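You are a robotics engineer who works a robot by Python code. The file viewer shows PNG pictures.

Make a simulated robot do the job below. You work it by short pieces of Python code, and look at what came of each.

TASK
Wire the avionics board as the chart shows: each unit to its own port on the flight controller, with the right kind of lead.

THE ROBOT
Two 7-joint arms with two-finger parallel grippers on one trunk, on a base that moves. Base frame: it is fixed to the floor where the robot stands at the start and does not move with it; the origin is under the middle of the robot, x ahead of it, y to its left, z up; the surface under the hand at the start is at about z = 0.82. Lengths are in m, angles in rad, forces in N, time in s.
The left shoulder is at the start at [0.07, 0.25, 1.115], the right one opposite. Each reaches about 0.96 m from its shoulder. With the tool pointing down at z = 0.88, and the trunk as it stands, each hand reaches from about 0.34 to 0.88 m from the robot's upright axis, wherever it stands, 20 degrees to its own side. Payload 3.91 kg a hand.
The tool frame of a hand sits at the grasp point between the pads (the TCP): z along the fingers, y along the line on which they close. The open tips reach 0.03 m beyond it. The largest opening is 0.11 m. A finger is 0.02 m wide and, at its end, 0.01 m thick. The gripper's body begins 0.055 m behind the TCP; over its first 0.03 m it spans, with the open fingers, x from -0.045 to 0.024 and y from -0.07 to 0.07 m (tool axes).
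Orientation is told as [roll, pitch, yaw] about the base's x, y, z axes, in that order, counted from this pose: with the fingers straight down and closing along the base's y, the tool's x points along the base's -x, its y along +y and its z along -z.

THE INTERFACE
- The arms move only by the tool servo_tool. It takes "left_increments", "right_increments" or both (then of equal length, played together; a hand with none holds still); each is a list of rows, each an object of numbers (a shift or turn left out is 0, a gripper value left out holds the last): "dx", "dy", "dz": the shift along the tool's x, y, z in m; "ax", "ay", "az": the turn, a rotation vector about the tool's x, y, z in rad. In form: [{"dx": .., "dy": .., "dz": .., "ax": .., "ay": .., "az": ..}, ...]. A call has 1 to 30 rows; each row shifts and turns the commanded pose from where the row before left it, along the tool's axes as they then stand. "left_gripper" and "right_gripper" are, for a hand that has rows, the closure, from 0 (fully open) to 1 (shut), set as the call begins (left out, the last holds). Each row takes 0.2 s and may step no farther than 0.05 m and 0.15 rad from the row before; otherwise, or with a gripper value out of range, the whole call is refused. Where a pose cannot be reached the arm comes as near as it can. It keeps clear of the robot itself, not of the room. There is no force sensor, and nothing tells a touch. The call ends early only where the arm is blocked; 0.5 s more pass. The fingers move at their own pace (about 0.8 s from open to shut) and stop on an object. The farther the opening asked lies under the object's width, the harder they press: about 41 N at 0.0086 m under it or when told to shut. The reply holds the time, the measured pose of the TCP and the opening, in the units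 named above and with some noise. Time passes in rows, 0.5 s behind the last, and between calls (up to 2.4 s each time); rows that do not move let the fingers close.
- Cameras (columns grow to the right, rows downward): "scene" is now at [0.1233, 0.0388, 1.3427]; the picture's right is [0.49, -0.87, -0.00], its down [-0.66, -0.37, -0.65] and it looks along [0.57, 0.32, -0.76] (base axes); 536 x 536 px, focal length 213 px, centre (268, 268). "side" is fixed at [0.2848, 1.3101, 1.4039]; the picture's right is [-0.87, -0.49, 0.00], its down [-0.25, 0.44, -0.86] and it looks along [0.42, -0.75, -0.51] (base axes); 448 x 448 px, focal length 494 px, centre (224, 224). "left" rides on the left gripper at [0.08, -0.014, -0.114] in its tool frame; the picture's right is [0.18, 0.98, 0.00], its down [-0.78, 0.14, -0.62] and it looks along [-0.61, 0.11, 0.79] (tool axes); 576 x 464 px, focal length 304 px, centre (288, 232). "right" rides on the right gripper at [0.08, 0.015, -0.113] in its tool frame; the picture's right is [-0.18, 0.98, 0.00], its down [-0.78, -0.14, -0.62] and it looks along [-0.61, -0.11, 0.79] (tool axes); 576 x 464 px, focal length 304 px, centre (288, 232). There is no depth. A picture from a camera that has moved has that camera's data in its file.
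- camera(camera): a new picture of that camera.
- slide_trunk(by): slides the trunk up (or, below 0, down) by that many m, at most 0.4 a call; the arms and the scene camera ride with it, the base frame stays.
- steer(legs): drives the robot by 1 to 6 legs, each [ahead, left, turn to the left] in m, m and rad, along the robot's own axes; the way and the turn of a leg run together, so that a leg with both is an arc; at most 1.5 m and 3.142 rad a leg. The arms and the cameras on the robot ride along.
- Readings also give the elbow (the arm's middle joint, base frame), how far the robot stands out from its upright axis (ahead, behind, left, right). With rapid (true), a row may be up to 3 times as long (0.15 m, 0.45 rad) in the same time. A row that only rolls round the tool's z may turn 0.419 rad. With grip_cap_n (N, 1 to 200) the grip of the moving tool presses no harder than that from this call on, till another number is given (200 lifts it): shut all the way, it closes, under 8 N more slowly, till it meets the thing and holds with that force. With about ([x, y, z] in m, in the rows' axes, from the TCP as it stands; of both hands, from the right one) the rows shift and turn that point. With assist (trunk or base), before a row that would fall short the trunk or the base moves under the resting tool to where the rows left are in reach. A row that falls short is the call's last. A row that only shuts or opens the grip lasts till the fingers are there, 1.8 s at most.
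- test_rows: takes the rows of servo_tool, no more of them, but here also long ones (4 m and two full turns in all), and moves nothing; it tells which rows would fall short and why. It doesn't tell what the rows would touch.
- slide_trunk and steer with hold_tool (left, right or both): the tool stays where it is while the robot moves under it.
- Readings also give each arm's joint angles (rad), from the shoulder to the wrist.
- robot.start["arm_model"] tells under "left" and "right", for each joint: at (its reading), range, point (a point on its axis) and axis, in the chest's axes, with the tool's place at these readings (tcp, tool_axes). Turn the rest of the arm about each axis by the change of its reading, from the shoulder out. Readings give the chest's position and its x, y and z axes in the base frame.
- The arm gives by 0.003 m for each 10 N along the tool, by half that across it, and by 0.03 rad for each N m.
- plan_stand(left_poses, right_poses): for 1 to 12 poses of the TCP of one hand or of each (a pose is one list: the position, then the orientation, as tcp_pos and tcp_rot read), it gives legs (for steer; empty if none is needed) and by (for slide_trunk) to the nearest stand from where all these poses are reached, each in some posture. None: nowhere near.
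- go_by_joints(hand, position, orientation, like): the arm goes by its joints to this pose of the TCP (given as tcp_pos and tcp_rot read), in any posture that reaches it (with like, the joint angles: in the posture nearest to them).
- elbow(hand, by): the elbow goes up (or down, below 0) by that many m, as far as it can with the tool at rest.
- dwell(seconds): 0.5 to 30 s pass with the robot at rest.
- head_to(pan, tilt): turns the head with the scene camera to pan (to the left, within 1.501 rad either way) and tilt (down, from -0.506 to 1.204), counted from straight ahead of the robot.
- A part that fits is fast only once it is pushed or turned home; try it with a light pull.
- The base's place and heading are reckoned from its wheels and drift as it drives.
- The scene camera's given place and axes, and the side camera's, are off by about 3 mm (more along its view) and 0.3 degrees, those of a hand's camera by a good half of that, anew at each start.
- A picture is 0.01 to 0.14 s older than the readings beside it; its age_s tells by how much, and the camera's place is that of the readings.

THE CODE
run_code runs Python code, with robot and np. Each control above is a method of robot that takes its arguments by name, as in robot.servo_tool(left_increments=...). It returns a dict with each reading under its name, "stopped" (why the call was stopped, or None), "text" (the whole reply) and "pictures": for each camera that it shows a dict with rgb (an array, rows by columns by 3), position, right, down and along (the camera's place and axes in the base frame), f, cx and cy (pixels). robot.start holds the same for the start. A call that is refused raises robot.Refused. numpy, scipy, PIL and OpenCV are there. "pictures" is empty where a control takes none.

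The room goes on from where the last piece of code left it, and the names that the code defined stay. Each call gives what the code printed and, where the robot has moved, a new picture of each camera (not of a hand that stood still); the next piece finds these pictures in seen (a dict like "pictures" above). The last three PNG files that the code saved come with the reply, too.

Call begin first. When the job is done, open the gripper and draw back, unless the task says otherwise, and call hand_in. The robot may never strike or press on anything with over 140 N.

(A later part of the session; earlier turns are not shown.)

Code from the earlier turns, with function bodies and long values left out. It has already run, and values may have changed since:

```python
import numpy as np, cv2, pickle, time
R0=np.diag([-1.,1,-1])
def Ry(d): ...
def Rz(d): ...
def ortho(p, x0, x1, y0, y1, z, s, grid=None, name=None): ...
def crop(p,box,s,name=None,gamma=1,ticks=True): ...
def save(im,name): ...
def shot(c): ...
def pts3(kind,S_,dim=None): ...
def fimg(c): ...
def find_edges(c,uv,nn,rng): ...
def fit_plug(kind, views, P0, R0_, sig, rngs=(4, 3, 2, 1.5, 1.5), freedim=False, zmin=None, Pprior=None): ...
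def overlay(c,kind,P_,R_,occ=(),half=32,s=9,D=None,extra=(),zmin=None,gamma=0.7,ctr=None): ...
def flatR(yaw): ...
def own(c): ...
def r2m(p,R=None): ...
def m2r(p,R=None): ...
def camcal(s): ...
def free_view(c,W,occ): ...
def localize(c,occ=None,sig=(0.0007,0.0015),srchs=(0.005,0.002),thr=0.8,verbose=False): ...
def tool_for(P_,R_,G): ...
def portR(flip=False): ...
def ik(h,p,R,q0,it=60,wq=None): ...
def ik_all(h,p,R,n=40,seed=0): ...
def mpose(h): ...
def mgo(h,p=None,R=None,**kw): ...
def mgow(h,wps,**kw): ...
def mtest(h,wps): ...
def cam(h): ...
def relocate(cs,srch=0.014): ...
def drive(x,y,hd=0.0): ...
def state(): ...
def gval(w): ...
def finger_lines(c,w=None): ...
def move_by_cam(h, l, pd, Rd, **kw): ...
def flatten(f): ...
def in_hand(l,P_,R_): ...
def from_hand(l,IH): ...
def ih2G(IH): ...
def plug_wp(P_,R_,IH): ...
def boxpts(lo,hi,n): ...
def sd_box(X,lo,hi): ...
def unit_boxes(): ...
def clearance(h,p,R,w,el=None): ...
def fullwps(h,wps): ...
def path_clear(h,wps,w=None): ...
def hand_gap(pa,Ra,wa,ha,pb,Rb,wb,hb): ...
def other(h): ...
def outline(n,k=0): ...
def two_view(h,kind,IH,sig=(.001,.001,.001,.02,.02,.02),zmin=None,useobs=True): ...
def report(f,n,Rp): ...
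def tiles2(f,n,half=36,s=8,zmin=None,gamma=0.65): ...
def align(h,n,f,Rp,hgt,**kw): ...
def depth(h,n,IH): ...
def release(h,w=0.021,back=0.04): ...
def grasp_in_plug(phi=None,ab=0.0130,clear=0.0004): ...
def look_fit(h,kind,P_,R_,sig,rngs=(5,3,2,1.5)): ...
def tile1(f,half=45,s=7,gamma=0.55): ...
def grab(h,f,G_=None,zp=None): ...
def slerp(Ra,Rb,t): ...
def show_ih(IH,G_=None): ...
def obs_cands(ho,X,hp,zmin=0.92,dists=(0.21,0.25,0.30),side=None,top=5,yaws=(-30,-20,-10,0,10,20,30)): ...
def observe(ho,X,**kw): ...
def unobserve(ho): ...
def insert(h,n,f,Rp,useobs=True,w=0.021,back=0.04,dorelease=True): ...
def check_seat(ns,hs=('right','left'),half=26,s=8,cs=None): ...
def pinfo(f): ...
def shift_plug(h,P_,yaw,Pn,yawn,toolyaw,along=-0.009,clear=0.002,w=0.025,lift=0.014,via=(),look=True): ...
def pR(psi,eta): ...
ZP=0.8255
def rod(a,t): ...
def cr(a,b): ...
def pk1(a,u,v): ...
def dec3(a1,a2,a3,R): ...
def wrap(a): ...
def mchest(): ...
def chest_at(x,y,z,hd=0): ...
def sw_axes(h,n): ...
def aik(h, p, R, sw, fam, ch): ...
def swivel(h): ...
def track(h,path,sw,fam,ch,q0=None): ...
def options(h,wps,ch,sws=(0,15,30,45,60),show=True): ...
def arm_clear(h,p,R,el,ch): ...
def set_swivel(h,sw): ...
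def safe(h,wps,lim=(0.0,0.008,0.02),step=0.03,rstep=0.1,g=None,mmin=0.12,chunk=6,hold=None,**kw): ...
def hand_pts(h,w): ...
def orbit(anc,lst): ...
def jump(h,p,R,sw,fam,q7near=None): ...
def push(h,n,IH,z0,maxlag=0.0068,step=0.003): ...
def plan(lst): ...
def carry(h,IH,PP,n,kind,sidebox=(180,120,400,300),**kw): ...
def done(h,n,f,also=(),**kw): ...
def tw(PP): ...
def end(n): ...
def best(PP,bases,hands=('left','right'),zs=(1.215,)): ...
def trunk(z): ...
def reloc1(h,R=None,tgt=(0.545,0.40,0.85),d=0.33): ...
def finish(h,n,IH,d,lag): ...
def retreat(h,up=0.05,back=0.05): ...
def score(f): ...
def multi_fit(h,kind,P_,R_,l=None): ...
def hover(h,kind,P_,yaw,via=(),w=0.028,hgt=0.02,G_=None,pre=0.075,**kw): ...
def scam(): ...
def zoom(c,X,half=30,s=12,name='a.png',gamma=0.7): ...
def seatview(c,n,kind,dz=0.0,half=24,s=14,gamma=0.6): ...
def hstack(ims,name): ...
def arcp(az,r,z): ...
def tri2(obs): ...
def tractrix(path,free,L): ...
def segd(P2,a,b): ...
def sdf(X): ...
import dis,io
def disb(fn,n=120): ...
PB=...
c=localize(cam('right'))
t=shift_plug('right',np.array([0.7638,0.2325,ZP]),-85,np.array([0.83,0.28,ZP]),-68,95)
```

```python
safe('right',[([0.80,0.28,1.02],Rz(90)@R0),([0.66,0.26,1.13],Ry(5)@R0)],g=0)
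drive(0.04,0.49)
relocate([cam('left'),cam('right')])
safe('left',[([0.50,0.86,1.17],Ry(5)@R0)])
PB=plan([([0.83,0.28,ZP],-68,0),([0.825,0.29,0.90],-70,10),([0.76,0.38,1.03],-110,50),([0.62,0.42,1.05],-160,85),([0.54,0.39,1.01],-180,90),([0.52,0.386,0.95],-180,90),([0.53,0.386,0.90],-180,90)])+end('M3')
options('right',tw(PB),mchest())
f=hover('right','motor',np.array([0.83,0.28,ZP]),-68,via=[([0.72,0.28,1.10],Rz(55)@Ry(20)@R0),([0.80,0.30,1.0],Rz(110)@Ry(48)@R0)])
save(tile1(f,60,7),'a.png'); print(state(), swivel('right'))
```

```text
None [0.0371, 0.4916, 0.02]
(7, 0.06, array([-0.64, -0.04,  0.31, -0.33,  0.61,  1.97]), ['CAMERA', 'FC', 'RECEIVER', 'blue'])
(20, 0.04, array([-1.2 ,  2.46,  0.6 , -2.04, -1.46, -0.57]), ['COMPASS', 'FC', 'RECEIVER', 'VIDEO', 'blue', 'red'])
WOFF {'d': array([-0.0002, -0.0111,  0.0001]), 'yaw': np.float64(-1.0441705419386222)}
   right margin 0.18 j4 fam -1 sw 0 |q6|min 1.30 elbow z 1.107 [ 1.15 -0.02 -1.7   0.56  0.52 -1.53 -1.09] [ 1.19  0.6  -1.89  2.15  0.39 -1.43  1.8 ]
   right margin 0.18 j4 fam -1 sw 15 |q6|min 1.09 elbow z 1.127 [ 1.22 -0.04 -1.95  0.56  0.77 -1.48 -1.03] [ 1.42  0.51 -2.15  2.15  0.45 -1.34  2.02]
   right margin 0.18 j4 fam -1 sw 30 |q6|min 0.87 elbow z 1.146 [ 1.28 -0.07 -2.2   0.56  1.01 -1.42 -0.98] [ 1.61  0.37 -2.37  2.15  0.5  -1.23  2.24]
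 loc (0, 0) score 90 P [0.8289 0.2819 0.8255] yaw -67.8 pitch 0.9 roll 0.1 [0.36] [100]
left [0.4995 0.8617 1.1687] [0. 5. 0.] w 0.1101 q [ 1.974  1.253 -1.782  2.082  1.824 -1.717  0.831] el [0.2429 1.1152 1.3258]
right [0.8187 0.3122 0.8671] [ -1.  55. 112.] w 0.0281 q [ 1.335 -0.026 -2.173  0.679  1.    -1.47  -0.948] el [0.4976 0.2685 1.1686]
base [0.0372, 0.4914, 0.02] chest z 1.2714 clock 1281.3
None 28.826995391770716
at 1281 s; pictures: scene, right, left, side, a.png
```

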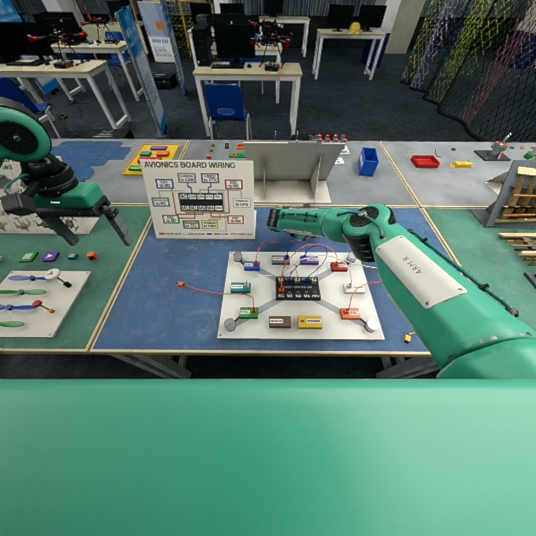

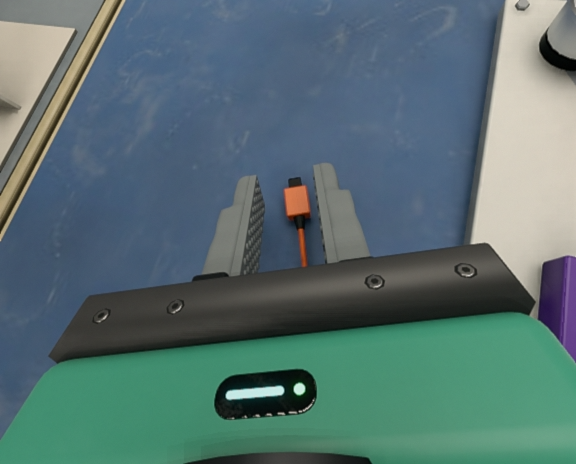

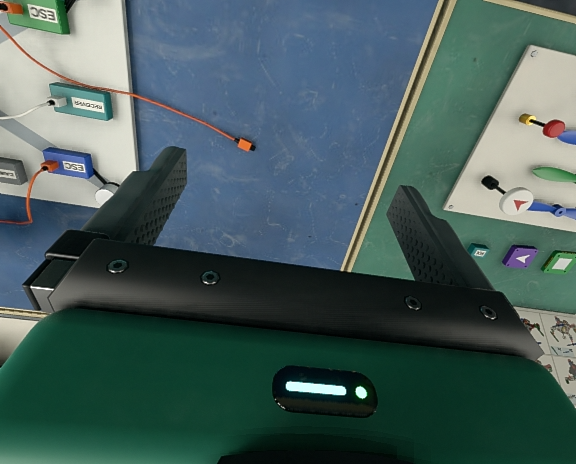

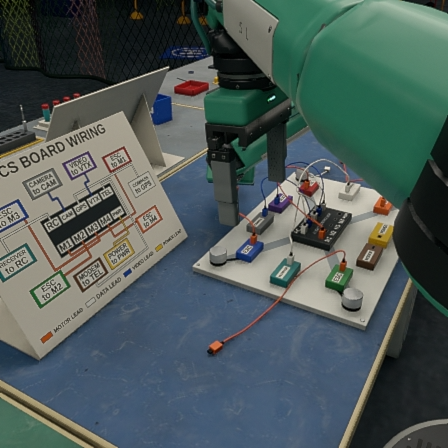

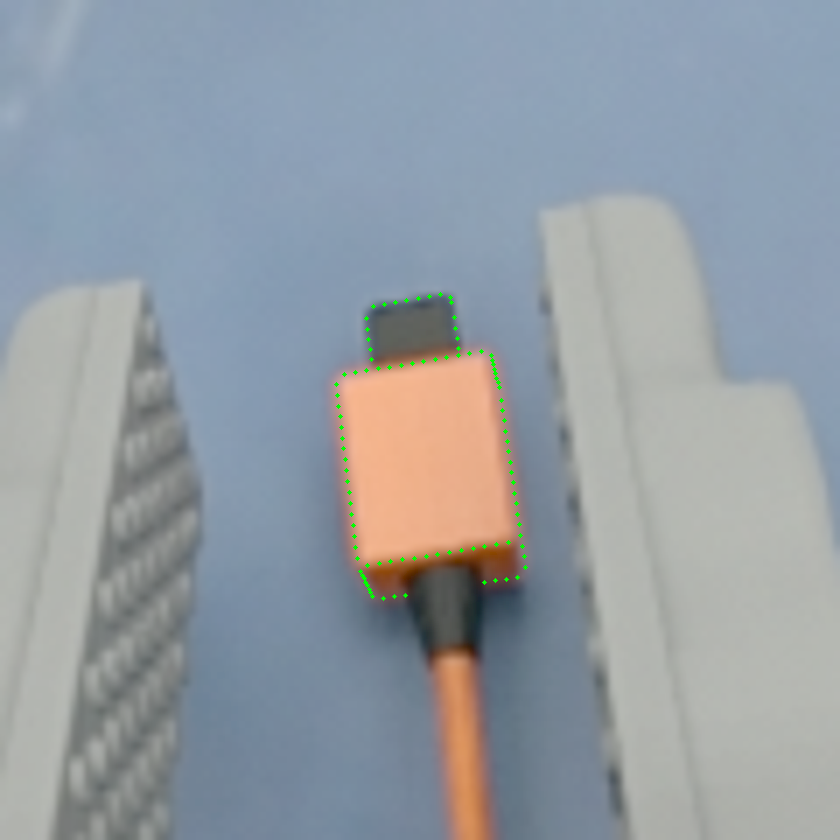

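```python
f,IH=grab('right',f)
safe('right',[plug_wp(p,R,IH) for p,R in PB[1:6]],step=0.02)
sd=shot('side'); crop(sd,(220,100,400,270),6,'b.png'); print(state())
```

```text
loc (0, 0, array([0., 0., 0.])) P [0.8287 0.2831 0.8255] yaw -68.0 pitch 0.3 roll -0.2 [0.44] [92]
 at grasp off mm [-0.51 -1.01 -1.57]
 again [-0.37 -0.03  0.53]
 width 0.013
 loc (0, 0, array([0., 0., 0.])) P [0.8296 0.2828 0.8255] yaw -66.4 pitch 0.5 roll -0.3 [0.41] [69]
  plug off nominal grip (u,w,a) mm [-0.07 -0.02  0.38] turn deg [1.2  0.73 0.36]
left [0.4994 0.8618 1.1687] [0. 5. 0.] w 0.1101 q [ 1.972  1.253 -1.78   2.079  1.822 -1.717  0.827] el [0.2421 1.113  1.3247]
right [0.4978 0.3853 0.9818] [  1. -36.  -0.] w 0.013 q [ 1.676  0.52  -2.145  2.354  0.637 -1.377  2.077] el [0.466  0.059  1.2989]
base [0.0372, 0.4914, 0.02] chest z 1.2704 clock 1298.2
None
at 1298 s; pictures: scene, right, side, a.png, b.png
```

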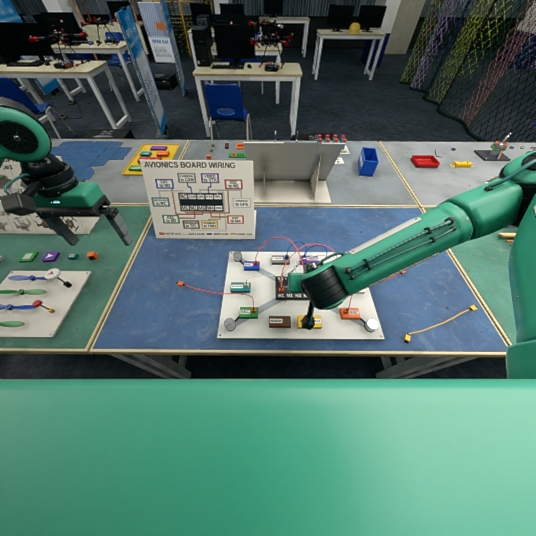

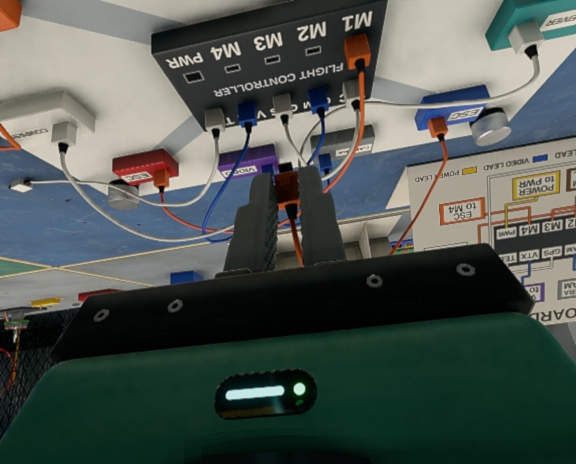

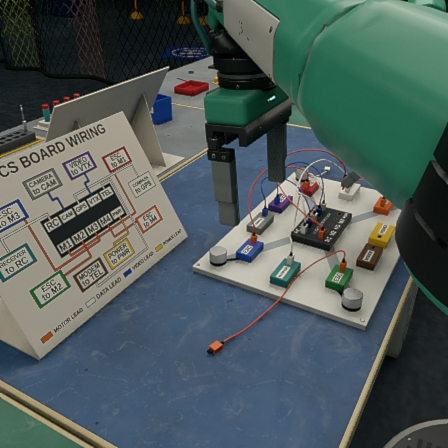

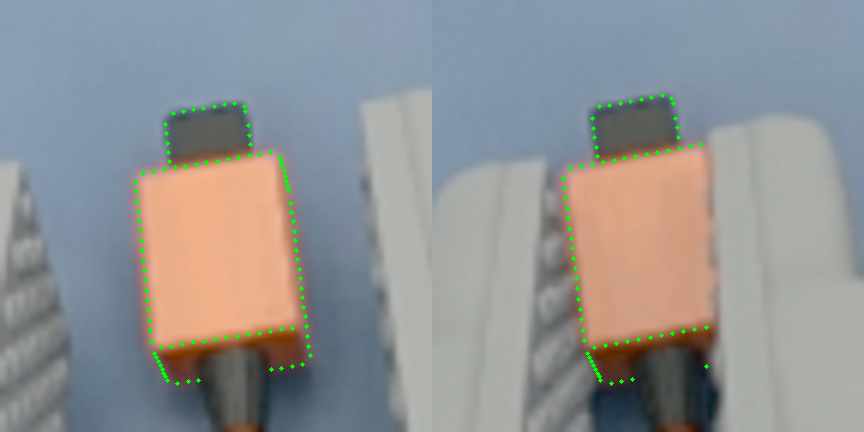

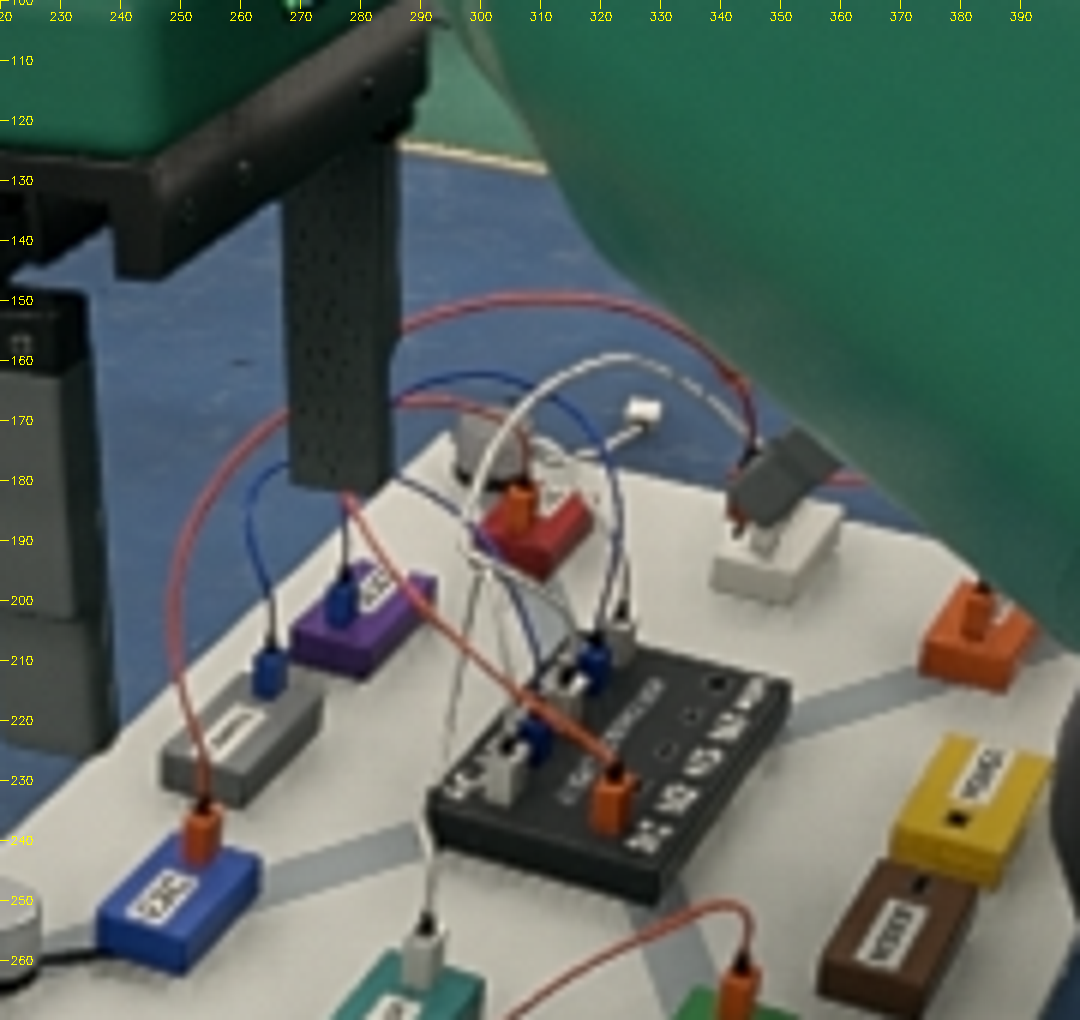

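```python
f=carry('right',IH,PB[6:-1],'M3','motor')
```

```text
left [0.4994 0.8618 1.1687] [0. 5. 0.] w 0.1101 q [ 1.983  1.253 -1.789  2.077  1.827 -1.717  0.827] el [0.2421 1.113  1.3247]
right [0.5161 0.3872 0.9031] [  1. -36.  -1.] w 0.0129 q [ 1.539  0.48  -2.224  2.201  0.485 -1.306  2.107] el [0.4734 0.069  1.2499]
base [0.0372, 0.4914, 0.02] chest z 1.2692 clock 1300.7
 loc [(13, 0.05, array([ 1.41, -1.16,  0.3 ,  0.59,  0.53, -1.93]))] rms [0.41] n [57]
 front-port mm [ 2.14  0.17 20.47] tip [ 2.28  0.16 12.97] tilt deg [-0.04 -1.13 -0.21]
  plug off nominal grip (u,w,a) mm [-0.1  -0.23  0.49] turn deg [ 1.18 -0.42  0.38]
at 1301 s; pictures: scene, right, side, b.png
```

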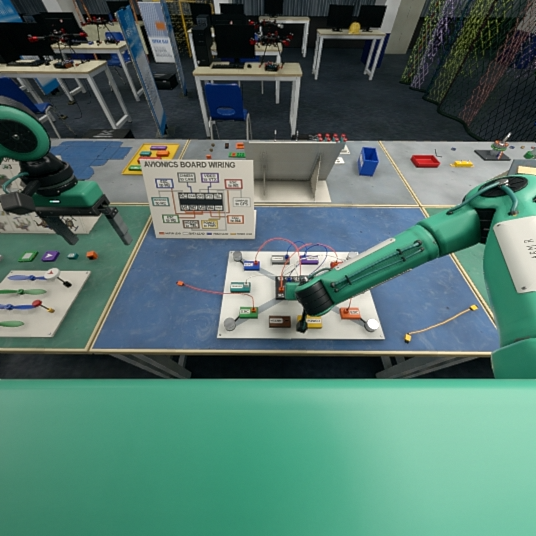

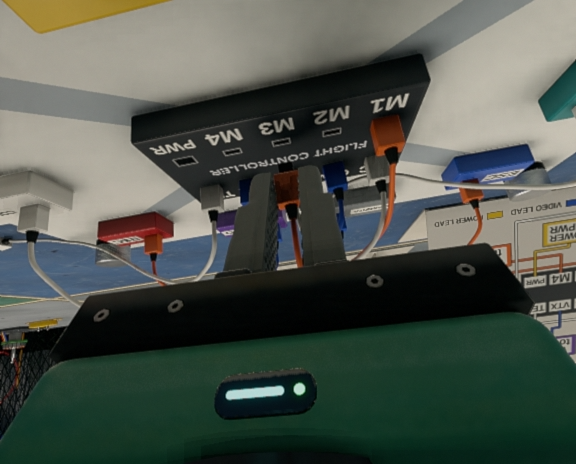

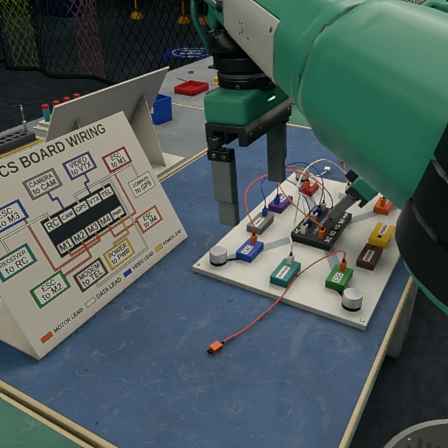

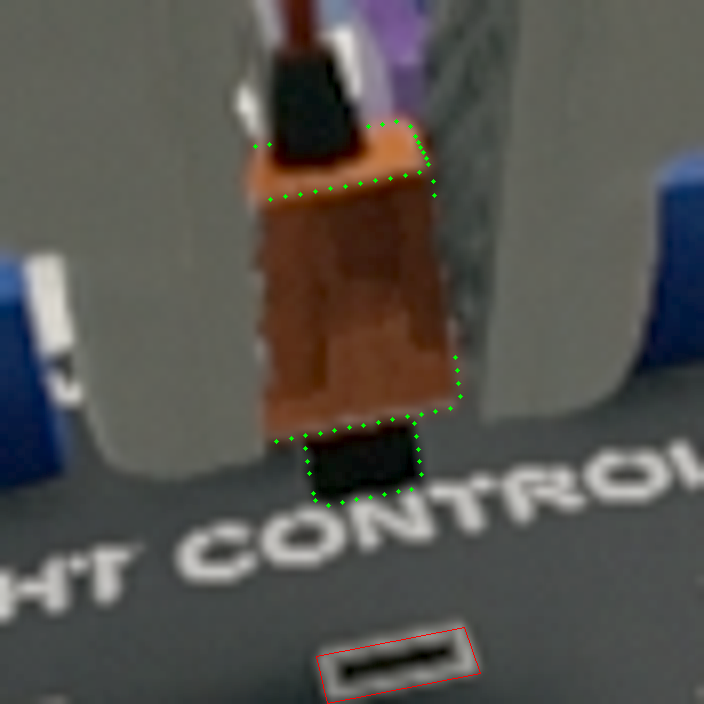

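```python
ok,f2=done('right','M3',f,also=['M1'],w=0.020)
print(ok); print(state())
```

```text
loc [(10, 0.08, array([ 0.82, -0.46,  0.28, -0.21,  0.29, -2.22]))] rms [0.46] n [60]
 front-port mm [0.25 0.09 8.79] tip [0.21 0.1  1.29] tilt deg [0.07 0.29 0.09]
  plug off nominal grip (u,w,a) mm [-0.11 -0.03  0.46] turn deg [ 1.18 -0.46  0.42]
    (5.8, [0.19, 0.81, 6.6], 10)
    (2.8, [0.18, 0.38, 4.7], 9)
    (-0.2, [0.12, 0.33, 2.12], 9)
    (-3.2, [0.08, 0.32, 0.27], 8)
    (-4.7, [0.04, 0.31, -0.16], 6)
    (-6.2, [0.06, 0.32, -0.24], 6)
    (-7.7, [0.03, 0.33, -0.31], 6)
 loc [(6, 0.09, array([ 1.03, -0.87, -0.14,  0.08,  0.02, -0.18]))] rms [0.5] n [31]
 front-port mm [ 0.03  0.16 -0.15] tip [ 0.12  0.15 -7.64] tilt deg [-0.04 -0.74 -0.03]
  plug off nominal grip (u,w,a) mm [-0.11 -0.2   0.29] turn deg [ 1.17 -0.47  0.43]
 unloaded [ 0.08  0.34 -0.22]
True
[(8, 0.04)]
M3 [0.04 0.49 0.09] [0.59] [54]
M1 [ 0.   -0.23 -0.2 ] [0.43] [49]
True
left [0.498  0.8601 1.1689] [0. 5. 0.] w 0.1101 q [ 1.991  1.251 -1.803  2.079  1.827 -1.712  0.826] el [0.2423 1.1142 1.325 ]
right [0.4933 0.3868 0.9141] [  2. -34.  -1.] w 0.0198 q [ 1.492  0.517 -2.159  2.265  0.497 -1.372  2.066] el [0.4658 0.0584 1.2352]
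base [0.0372, 0.4914, 0.02] chest z 1.2704 clock 1315.6
None
at 1316 s; pictures: scene, right, side, a.png, b.png
```

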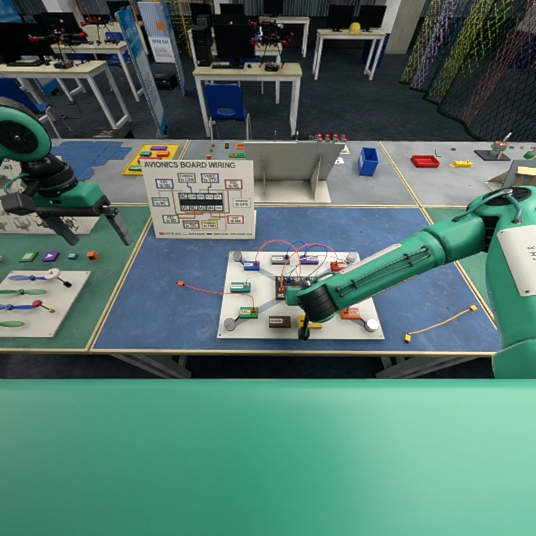

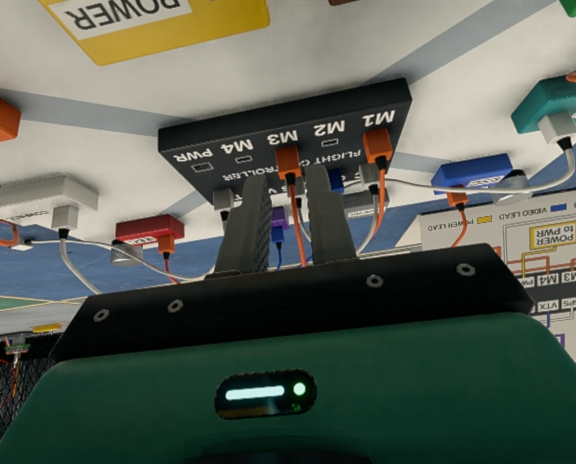

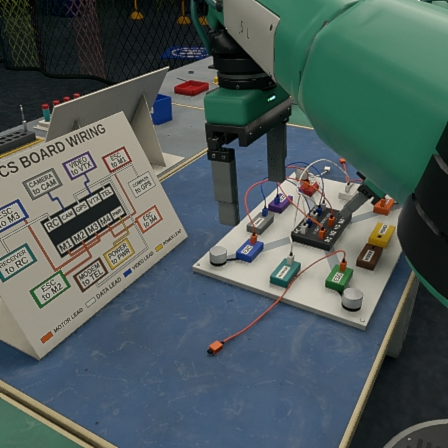

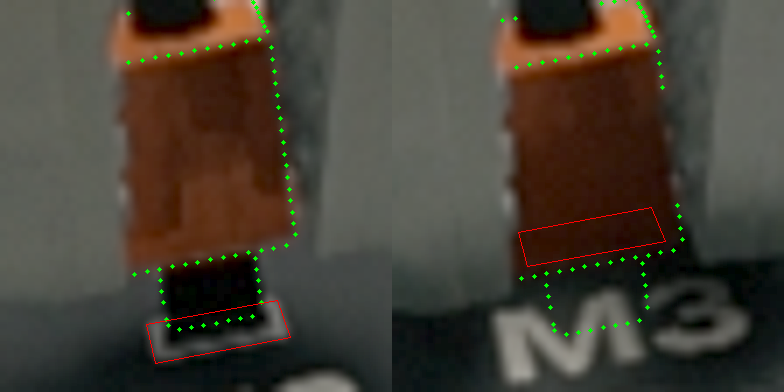

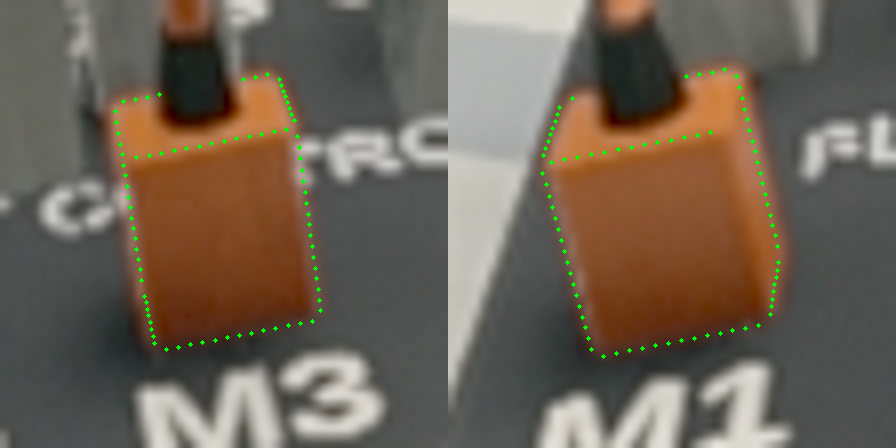

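```python
safe('right',[retreat('right',up=0.05,back=0.02),([0.50,0.30,1.08],Ry(-10)@R0),([0.54,0.22,1.14],Ry(5)@R0)],g=None)
mgo('right',g=0)
c=cam('left'); ortho(c,0.5,0.66,0.72,0.9,0.8305,4000,0.01,'a.png')
PA=plan([([0.586,0.822,ZP],70,0),([0.58,0.81,0.89],72,10),([0.50,0.69,1.01],120,50),([0.42,0.55,1.07],170,80),([0.45,0.45,1.04],180,90),([0.50,0.415,0.96],180,90),([0.53,0.415,0.90],180,90)])+end('M2')
best(PA,[(-0.1,0.2),(-0.1,0.3),(-0.1,0.4),(-0.05,0.2),(-0.05,0.3),(-0.05,0.4),(-0.1,0.5),(-0.05,0.55),(-0.1,0.65),(-0.05,0.7)],hands=('left','right'),zs=(1.27,))
```

```text
(-0.1, 0.2) 1.27 left  | m 0.22 j4 fam -1 sw 0 q6 1.08 ez 1.10 n2
(-0.1, 0.3) 1.27 left  | m 0.22 j4 fam -1 sw 0 q6 1.19 ez 1.10 n3
(-0.1, 0.4) 1.27 left  | m 0.26 j4 fam -1 sw 0 q6 1.25 ez 1.10 n3
(-0.05, 0.2) 1.27 left  | m 0.08 j4 fam -1 sw 0 q6 1.14 ez 1.10 n0
(-0.05, 0.3) 1.27 left  | m 0.08 j4 fam -1 sw 0 q6 1.26 ez 1.10 n0
(-0.05, 0.4) 1.27 left  | m 0.12 j4 fam -1 sw 0 q6 1.33 ez 1.10 n0
(-0.1, 0.5) 1.27 left  | m 0.35 j2 fam -1 sw 30 q6 1.00 ez 1.20 n3
(-0.1, 0.5) 1.27 right  | m 0.11 j2 fam 1 sw 0 q6 0.31 ez 1.11 n0 | m 0.11 j2 fam -1 sw 0 q6 0.31 ez 1.11 n0
(-0.05, 0.55) 1.27 left  | m 0.23 j6 fam -1 sw 15 q6 1.23 ez 1.16 n2
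(-0.05, 0.55) 1.27 right  | m 0.18 j4 fam 1 sw 0 q6 0.21 ez 1.10 n2
(-0.1, 0.65) 1.27 left  | m 0.10 j2 fam -1 sw 0 q6 1.23 ez 1.10 n0
(-0.1, 0.65) 1.27 right  | m 0.23 j4 fam 1 sw 0 q6 0.27 ez 1.10 n3 | m 0.23 j4 fam -1 sw 15 q6 0.15 ez 1.15 n2
(-0.05, 0.7) 1.27 right  | m 0.08 j4 fam 1 sw 0 q6 0.23 ez 1.10 n0
at 1320 s; pictures: scene, right, side, a.png
```

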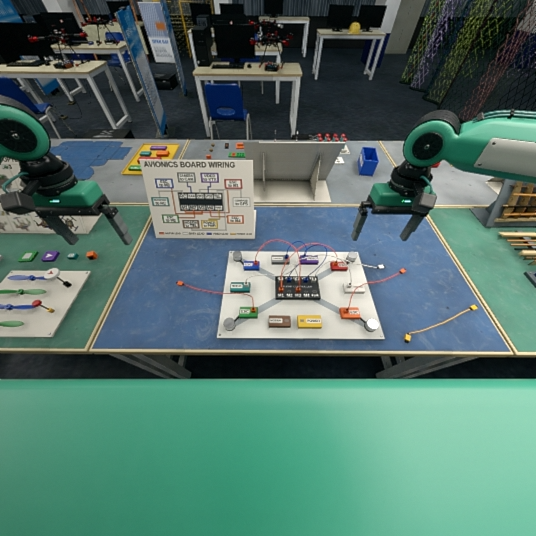

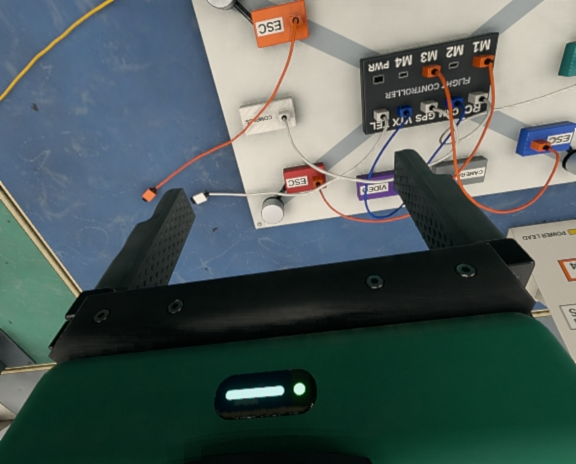

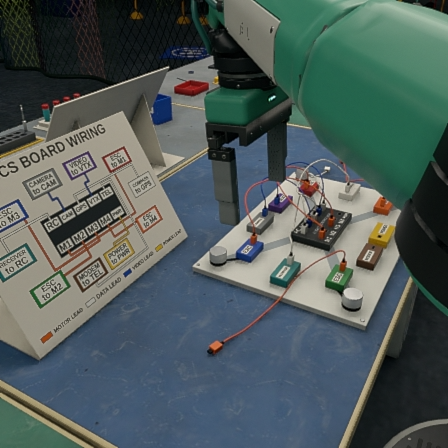

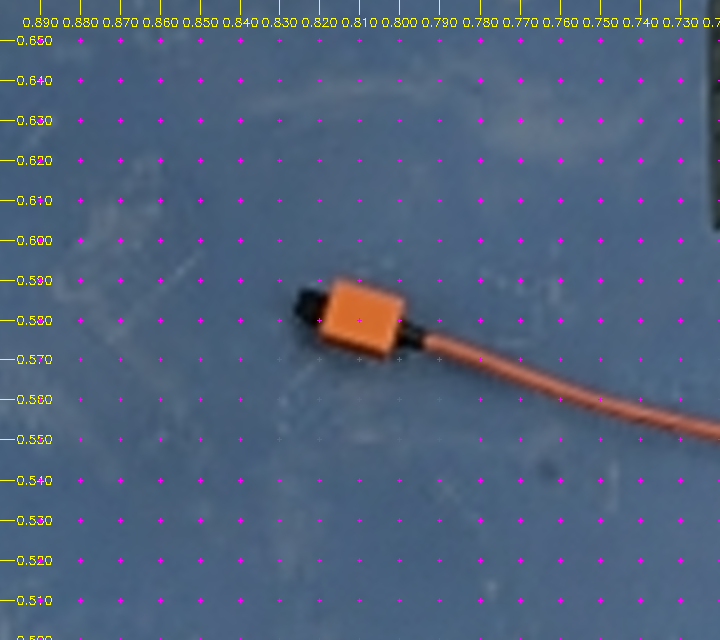

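```python
drive(-0.10,0.45)
safe('left',[([0.48,0.62,1.14],Ry(5)@R0)])
safe('right',[([0.48,0.22,1.14],Ry(5)@R0)])
relocate([cam('left'),cam('right')])
safe('right',[([0.42,0.05,1.16],Ry(5)@R0)])
PA=plan([([0.5835,0.818,ZP],74,0),([0.578,0.805,0.89],76,10),([0.50,0.69,1.01],120,50),([0.42,0.55,1.07],170,80),([0.45,0.45,1.04],180,90),([0.50,0.415,0.96],180,90),([0.53,0.415,0.90],180,90)])+end('M2')
options('left',tw(PA),mchest())
f=hover('left','motor',np.array([0.5835,0.818,ZP]),74,via=[([0.52,0.72,1.09],Rz(-50)@Ry(20)@R0),([0.56,0.77,1.0],Rz(-104)@Ry(48)@R0)])
save(tile1(f,60,7),'a.png'); print(state(), swivel('left'))
```

```text
None [-0.101, 0.451, 0.014]
(17, 0.04, array([ 4.1 , -2.85,  0.28,  1.91,  1.93, -1.73]), ['FC', 'MODEM', 'RECEIVER', 'blue', 'green'])
(15, 0.03, array([ 2.  , -0.06, -0.33, -0.33,  2.14, -2.32]), ['FC', 'MODEM', 'POWER', 'blue', 'orange', 'red'])
WOFF {'d': array([ 0.0019, -0.0125,  0.0001]), 'yaw': np.float64(-1.159954372984575)}
   left margin 0.29 j4 fam -1 sw 15 |q6|min 1.16 elbow z 1.151 [ 1.26  0.48 -1.92  1.27  0.68 -1.67 -0.78] [ 1.44  0.16 -2.02  1.59  0.74 -1.16  1.79]
   left margin 0.29 j4 fam -1 sw 30 |q6|min 0.97 elbow z 1.196 [ 1.41  0.41 -2.2   1.27  0.9  -1.55 -0.67] [ 1.59  0.06 -2.23  1.59  0.84 -1.02  1.95]
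   left margin 0.20 j6 fam -1 sw 0 |q6|min 1.28 elbow z 1.104 [ 1.09  0.51 -1.63  1.27  0.46 -1.75 -0.92] [ 1.26  0.22 -1.8   1.59  0.62 -1.28  1.63]
 loc (0, 0) score 92 P [0.5858 0.8176 0.8256] yaw 73.6 pitch 0.7 roll -0.5 [0.34] [100]
left [0.5739 0.7853 0.867 ] [  -0.   55. -106.] w 0.0281 q [ 1.431  0.445 -2.169  1.335  0.881 -1.599 -0.675] el [0.3352 0.8571 1.2064]
right [0.4163 0.049  1.1621] [0. 5. 0.] w 0.1105 q [ 2.066  1.175 -1.96   1.873  1.822 -1.648  0.658] el [ 0.1259 -0.1618  1.3471]
base [-0.1008, 0.4511, 0.014] chest z 1.2697 clock 1340.6
None 27.846042747385503
at 1341 s; pictures: scene, right, left, side, a.png
```

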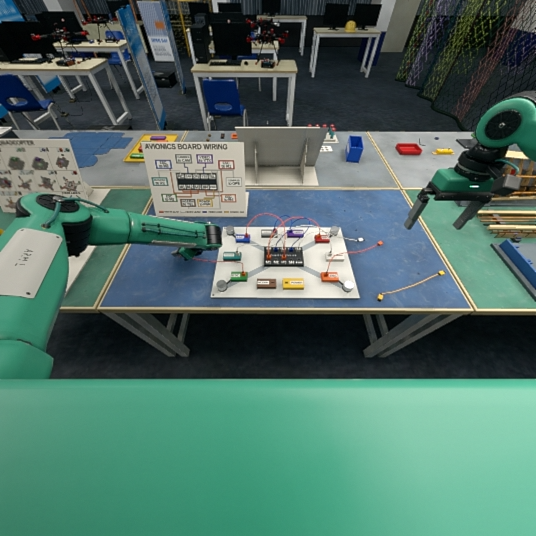

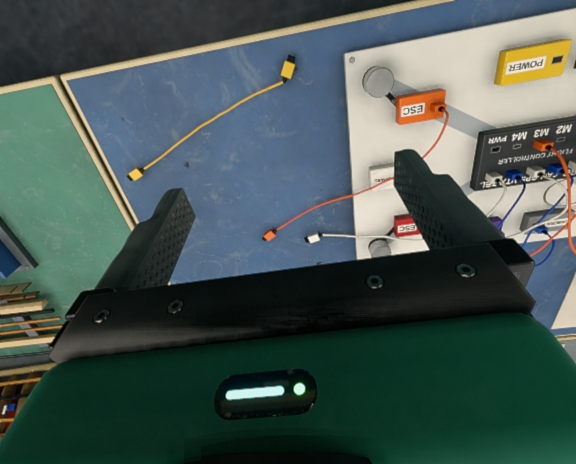

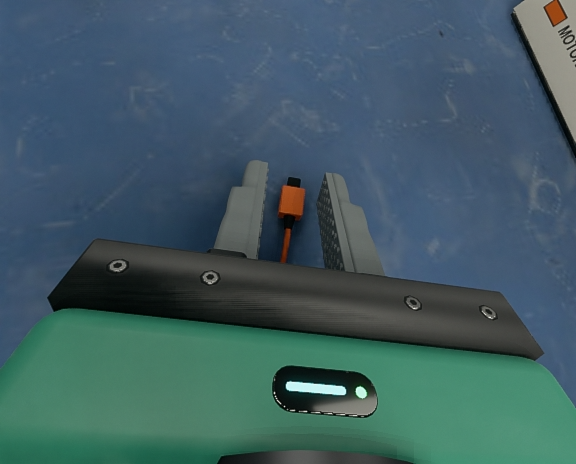

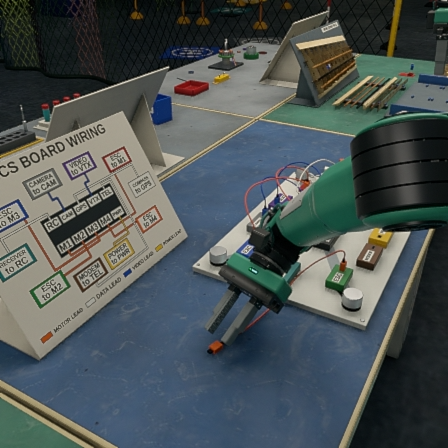

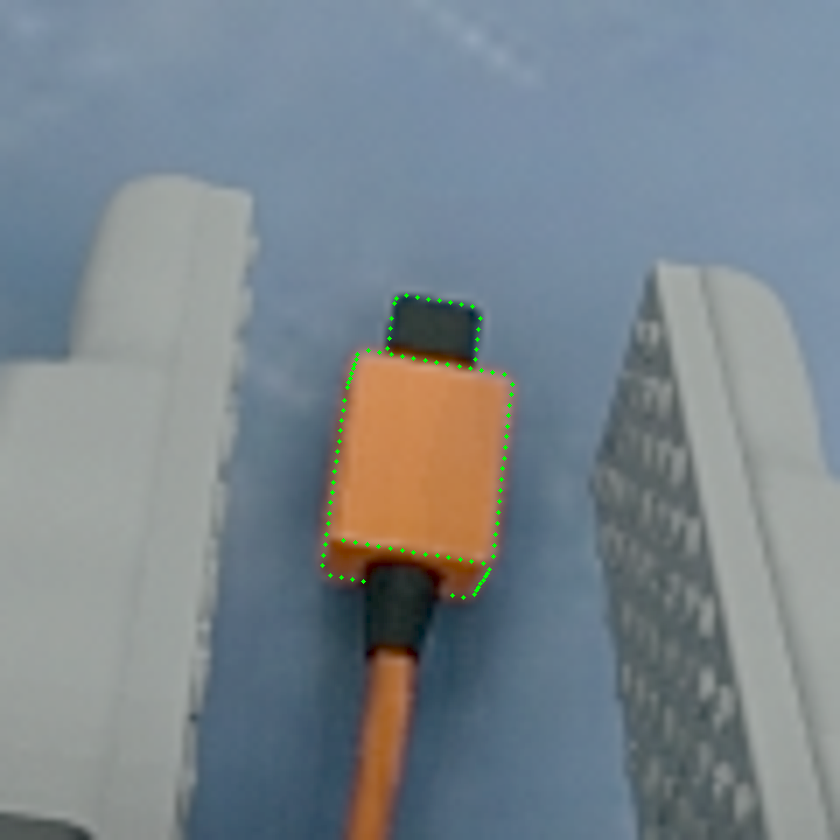

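```python
f,IH=grab('left',f,zp=0.8260)
safe('left',[plug_wp(p,R,IH) for p,R in PA[1:6]],step=0.02)
sd=shot('side'); crop(sd,(220,130,420,330),5,'b.png'); print(state())
```

```text
loc (0, 0, array([0., 0., 0.])) P [0.5865 0.8177 0.8261] yaw 73.4 pitch 0.3 roll -0.2 [0.32] [99]
 at grasp off mm [-0.05  0.36 -0.58]
 width 0.0125
 loc (0, 0, array([0., 0., 0.])) P [0.5866 0.8185 0.826 ] yaw 73.5 pitch 0.1 roll -0.2 [0.31] [45]
  plug off nominal grip (u,w,a) mm [0.63 0.37 0.57] turn deg [0.   0.49 0.11]
left [0.4781 0.4161 0.9951] [ -0. -36.   0.] w 0.0125 q [ 1.738  0.155 -2.073  1.85   0.932 -1.204  1.939] el [0.366  0.7441 1.3303]
right [0.4162 0.0491 1.1621] [0. 5. 0.] w 0.1105 q [ 2.056  1.175 -1.951  1.874  1.819 -1.649  0.661] el [ 0.1247 -0.1626  1.3458]
base [-0.1008, 0.4511, 0.014] chest z 1.2711 clock 1357.8
None
at 1358 s; pictures: scene, left, side, a.png, b.png
```

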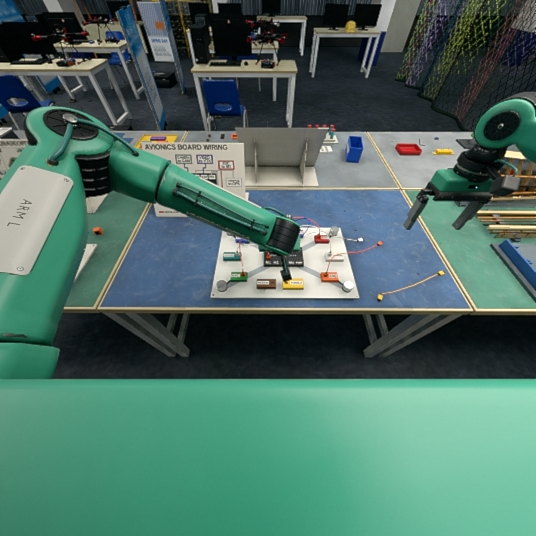

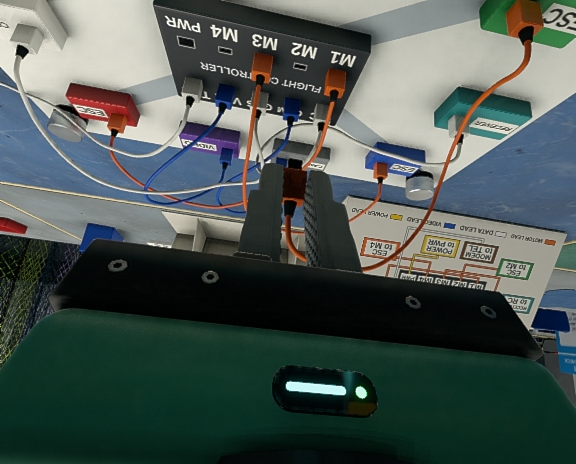

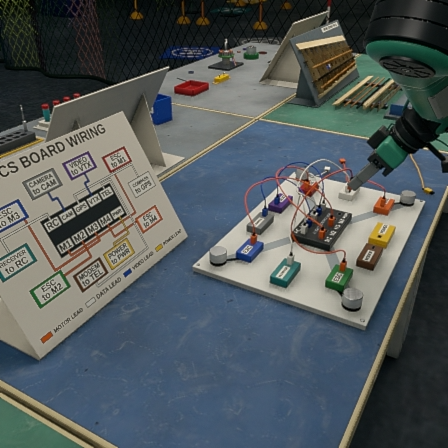

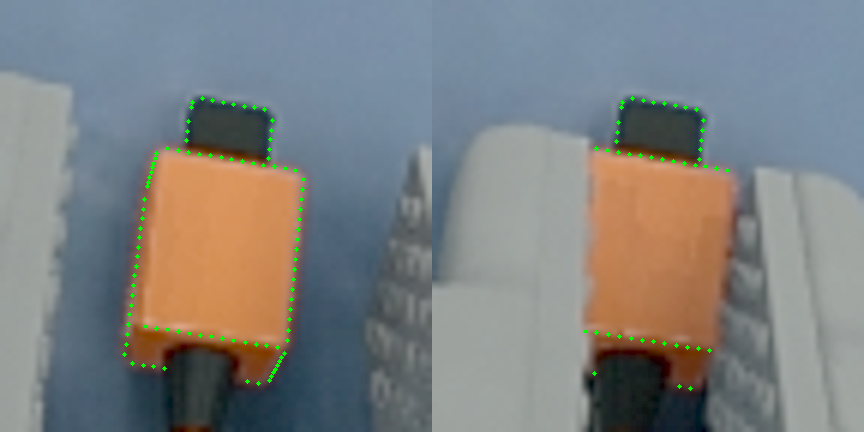

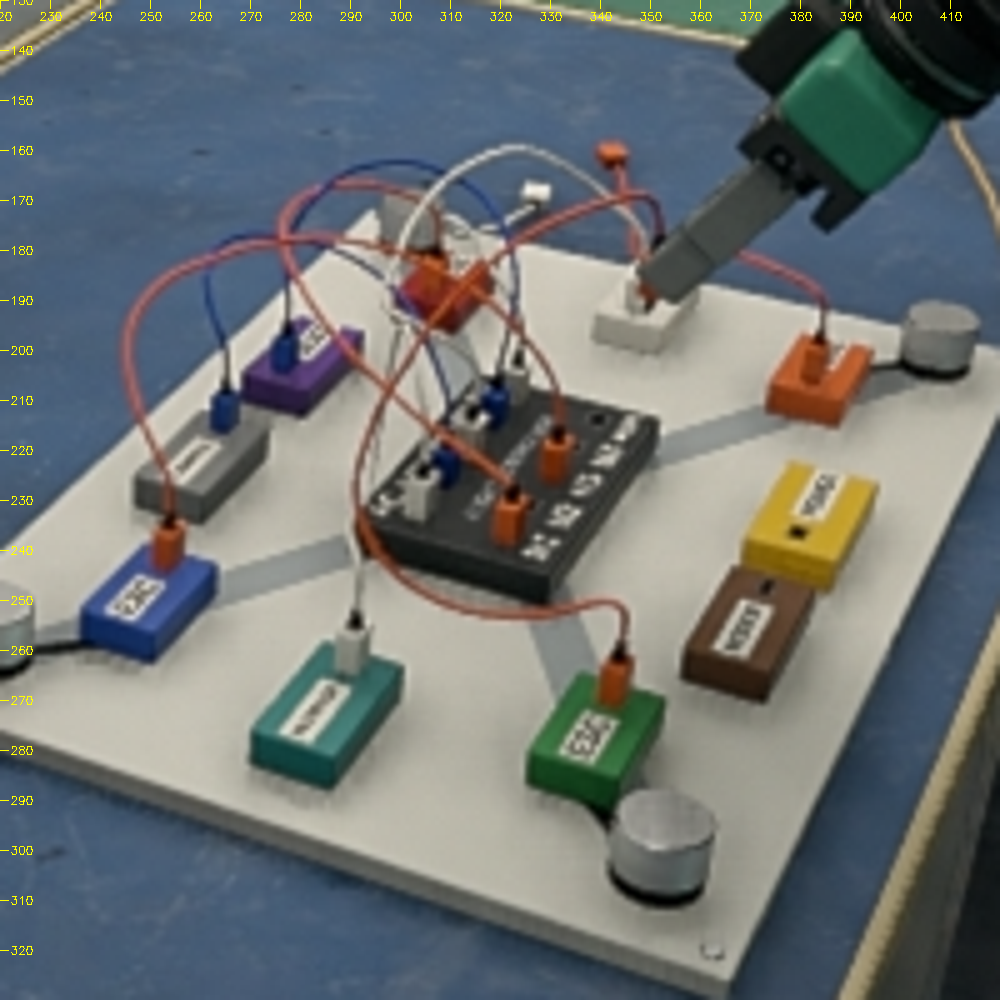

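```python
f=carry('left',IH,PA[6:-1],'M2','motor')
```

```text
left [0.5131 0.4182 0.9052] [ -0. -36.  -0.] w 0.0125 q [ 1.599  0.117 -2.15   1.662  0.824 -1.087  1.915] el [0.3726 0.7305 1.2623]
right [0.4163 0.0489 1.1621] [0. 5. 0.] w 0.1105 q [ 2.066  1.173 -1.946  1.871  1.827 -1.662  0.661] el [ 0.1253 -0.1624  1.3404]
base [-0.1008, 0.4511, 0.014] chest z 1.2641 clock 1360.9
 loc [(11, 0.06, array([-0.16, -0.07,  0.78,  0.28,  0.1 , -1.  ]))] rms [0.35] n [46]
 front-port mm [-1.99  2.   22.07] tip [-1.9   1.97 14.57] tilt deg [-0.23 -0.72 -0.27]
  plug off nominal grip (u,w,a) mm [0.63 0.5  0.53] turn deg [-0.04 -0.16  0.11]
at 1361 s; pictures: scene, left, side, b.png
```

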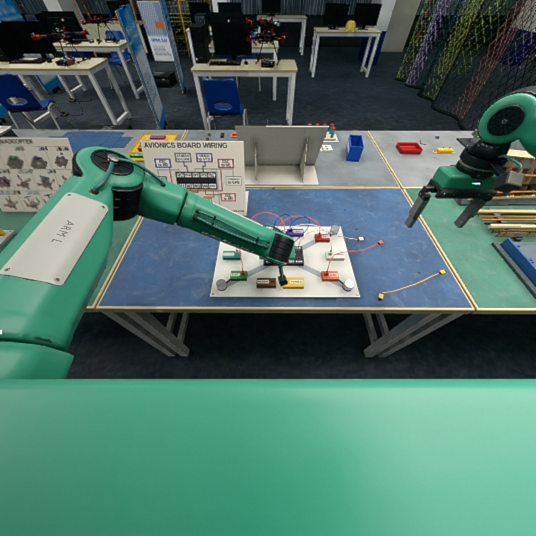

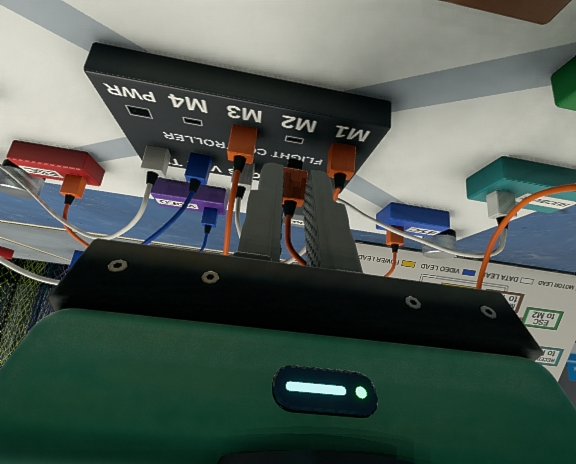

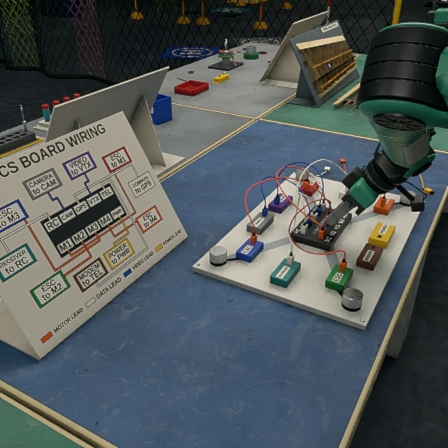

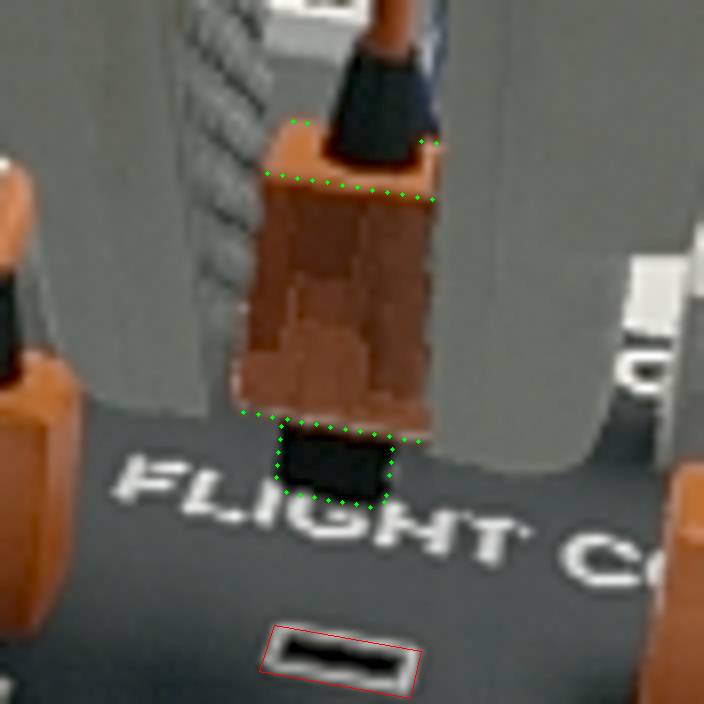

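```python
ok,f2=done('left','M2',f,also=['M1','M3'],w=0.0185)
print(ok); print(state())
```

```text
loc [(7, 0.06, array([-0.43,  0.23,  0.34, -0.07,  0.23, -0.28]))] rms [0.42] n [46]
 front-port mm [ 0.49 -0.3   9.88] tip [ 0.51 -0.31  2.38] tilt deg [-0.09 -0.17 -0.27]
  plug off nominal grip (u,w,a) mm [0.63 0.5  0.43] turn deg [-0.04 -0.2   0.12]
    (6.9, [0.08, -0.22, 7.76], 6)
    (3.9, [0.09, 0.3, 4.69], 6)
    (0.9, [0.12, 0.3, 4.51], 8)
    (-2.1, [-0.01, 0.31, 0.34], 4)
    (-3.6, [-0.17, 0.36, 0.15], 5)
    (-5.1, [0.01, 0.29, -0.01], 5)
    (-6.6, [-0.07, 0.31, -0.08], 5)
    (-7.7, [-0.04, 0.3, -0.14], 5)
 loc [(5, 0.07, array([-0.01, -0.21,  0.44,  1.01,  0.25,  0.24]))] rms [0.5] n [15]
 front-port mm [-0.04  0.3  -0.19] tip [ 0.07  0.27 -7.69] tilt deg [-0.19 -0.84 -0.07]
  plug off nominal grip (u,w,a) mm [0.64 0.5  0.47] turn deg [-0.04 -0.21  0.12]
 unloaded [ 0.11  0.27 -0.05]
True
[(9, 0.07)]
M2 [-0.05  0.12  0.17] [0.56] [54]
M1 [-0.07  0.18  1.7 ] [0.46] [36]
M3 [-0.02 -0.33  0.35] [0.55] [46]
True
left [0.4941 0.4152 0.9138] [ -0. -35.  -0.] w 0.0188 q [ 1.597  0.122 -2.136  1.712  0.826 -1.131  1.936] el [0.3712 0.7319 1.2718]
right [0.4162 0.049  1.1621] [0. 5. 0.] w 0.1105 q [ 2.059  1.175 -1.951  1.873  1.82  -1.651  0.66 ] el [ 0.1261 -0.1605  1.3443]
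base [-0.1008, 0.4511, 0.014] chest z 1.2705 clock 1376.6
None
at 1377 s; pictures: scene, left, side, a.png, b.png
```

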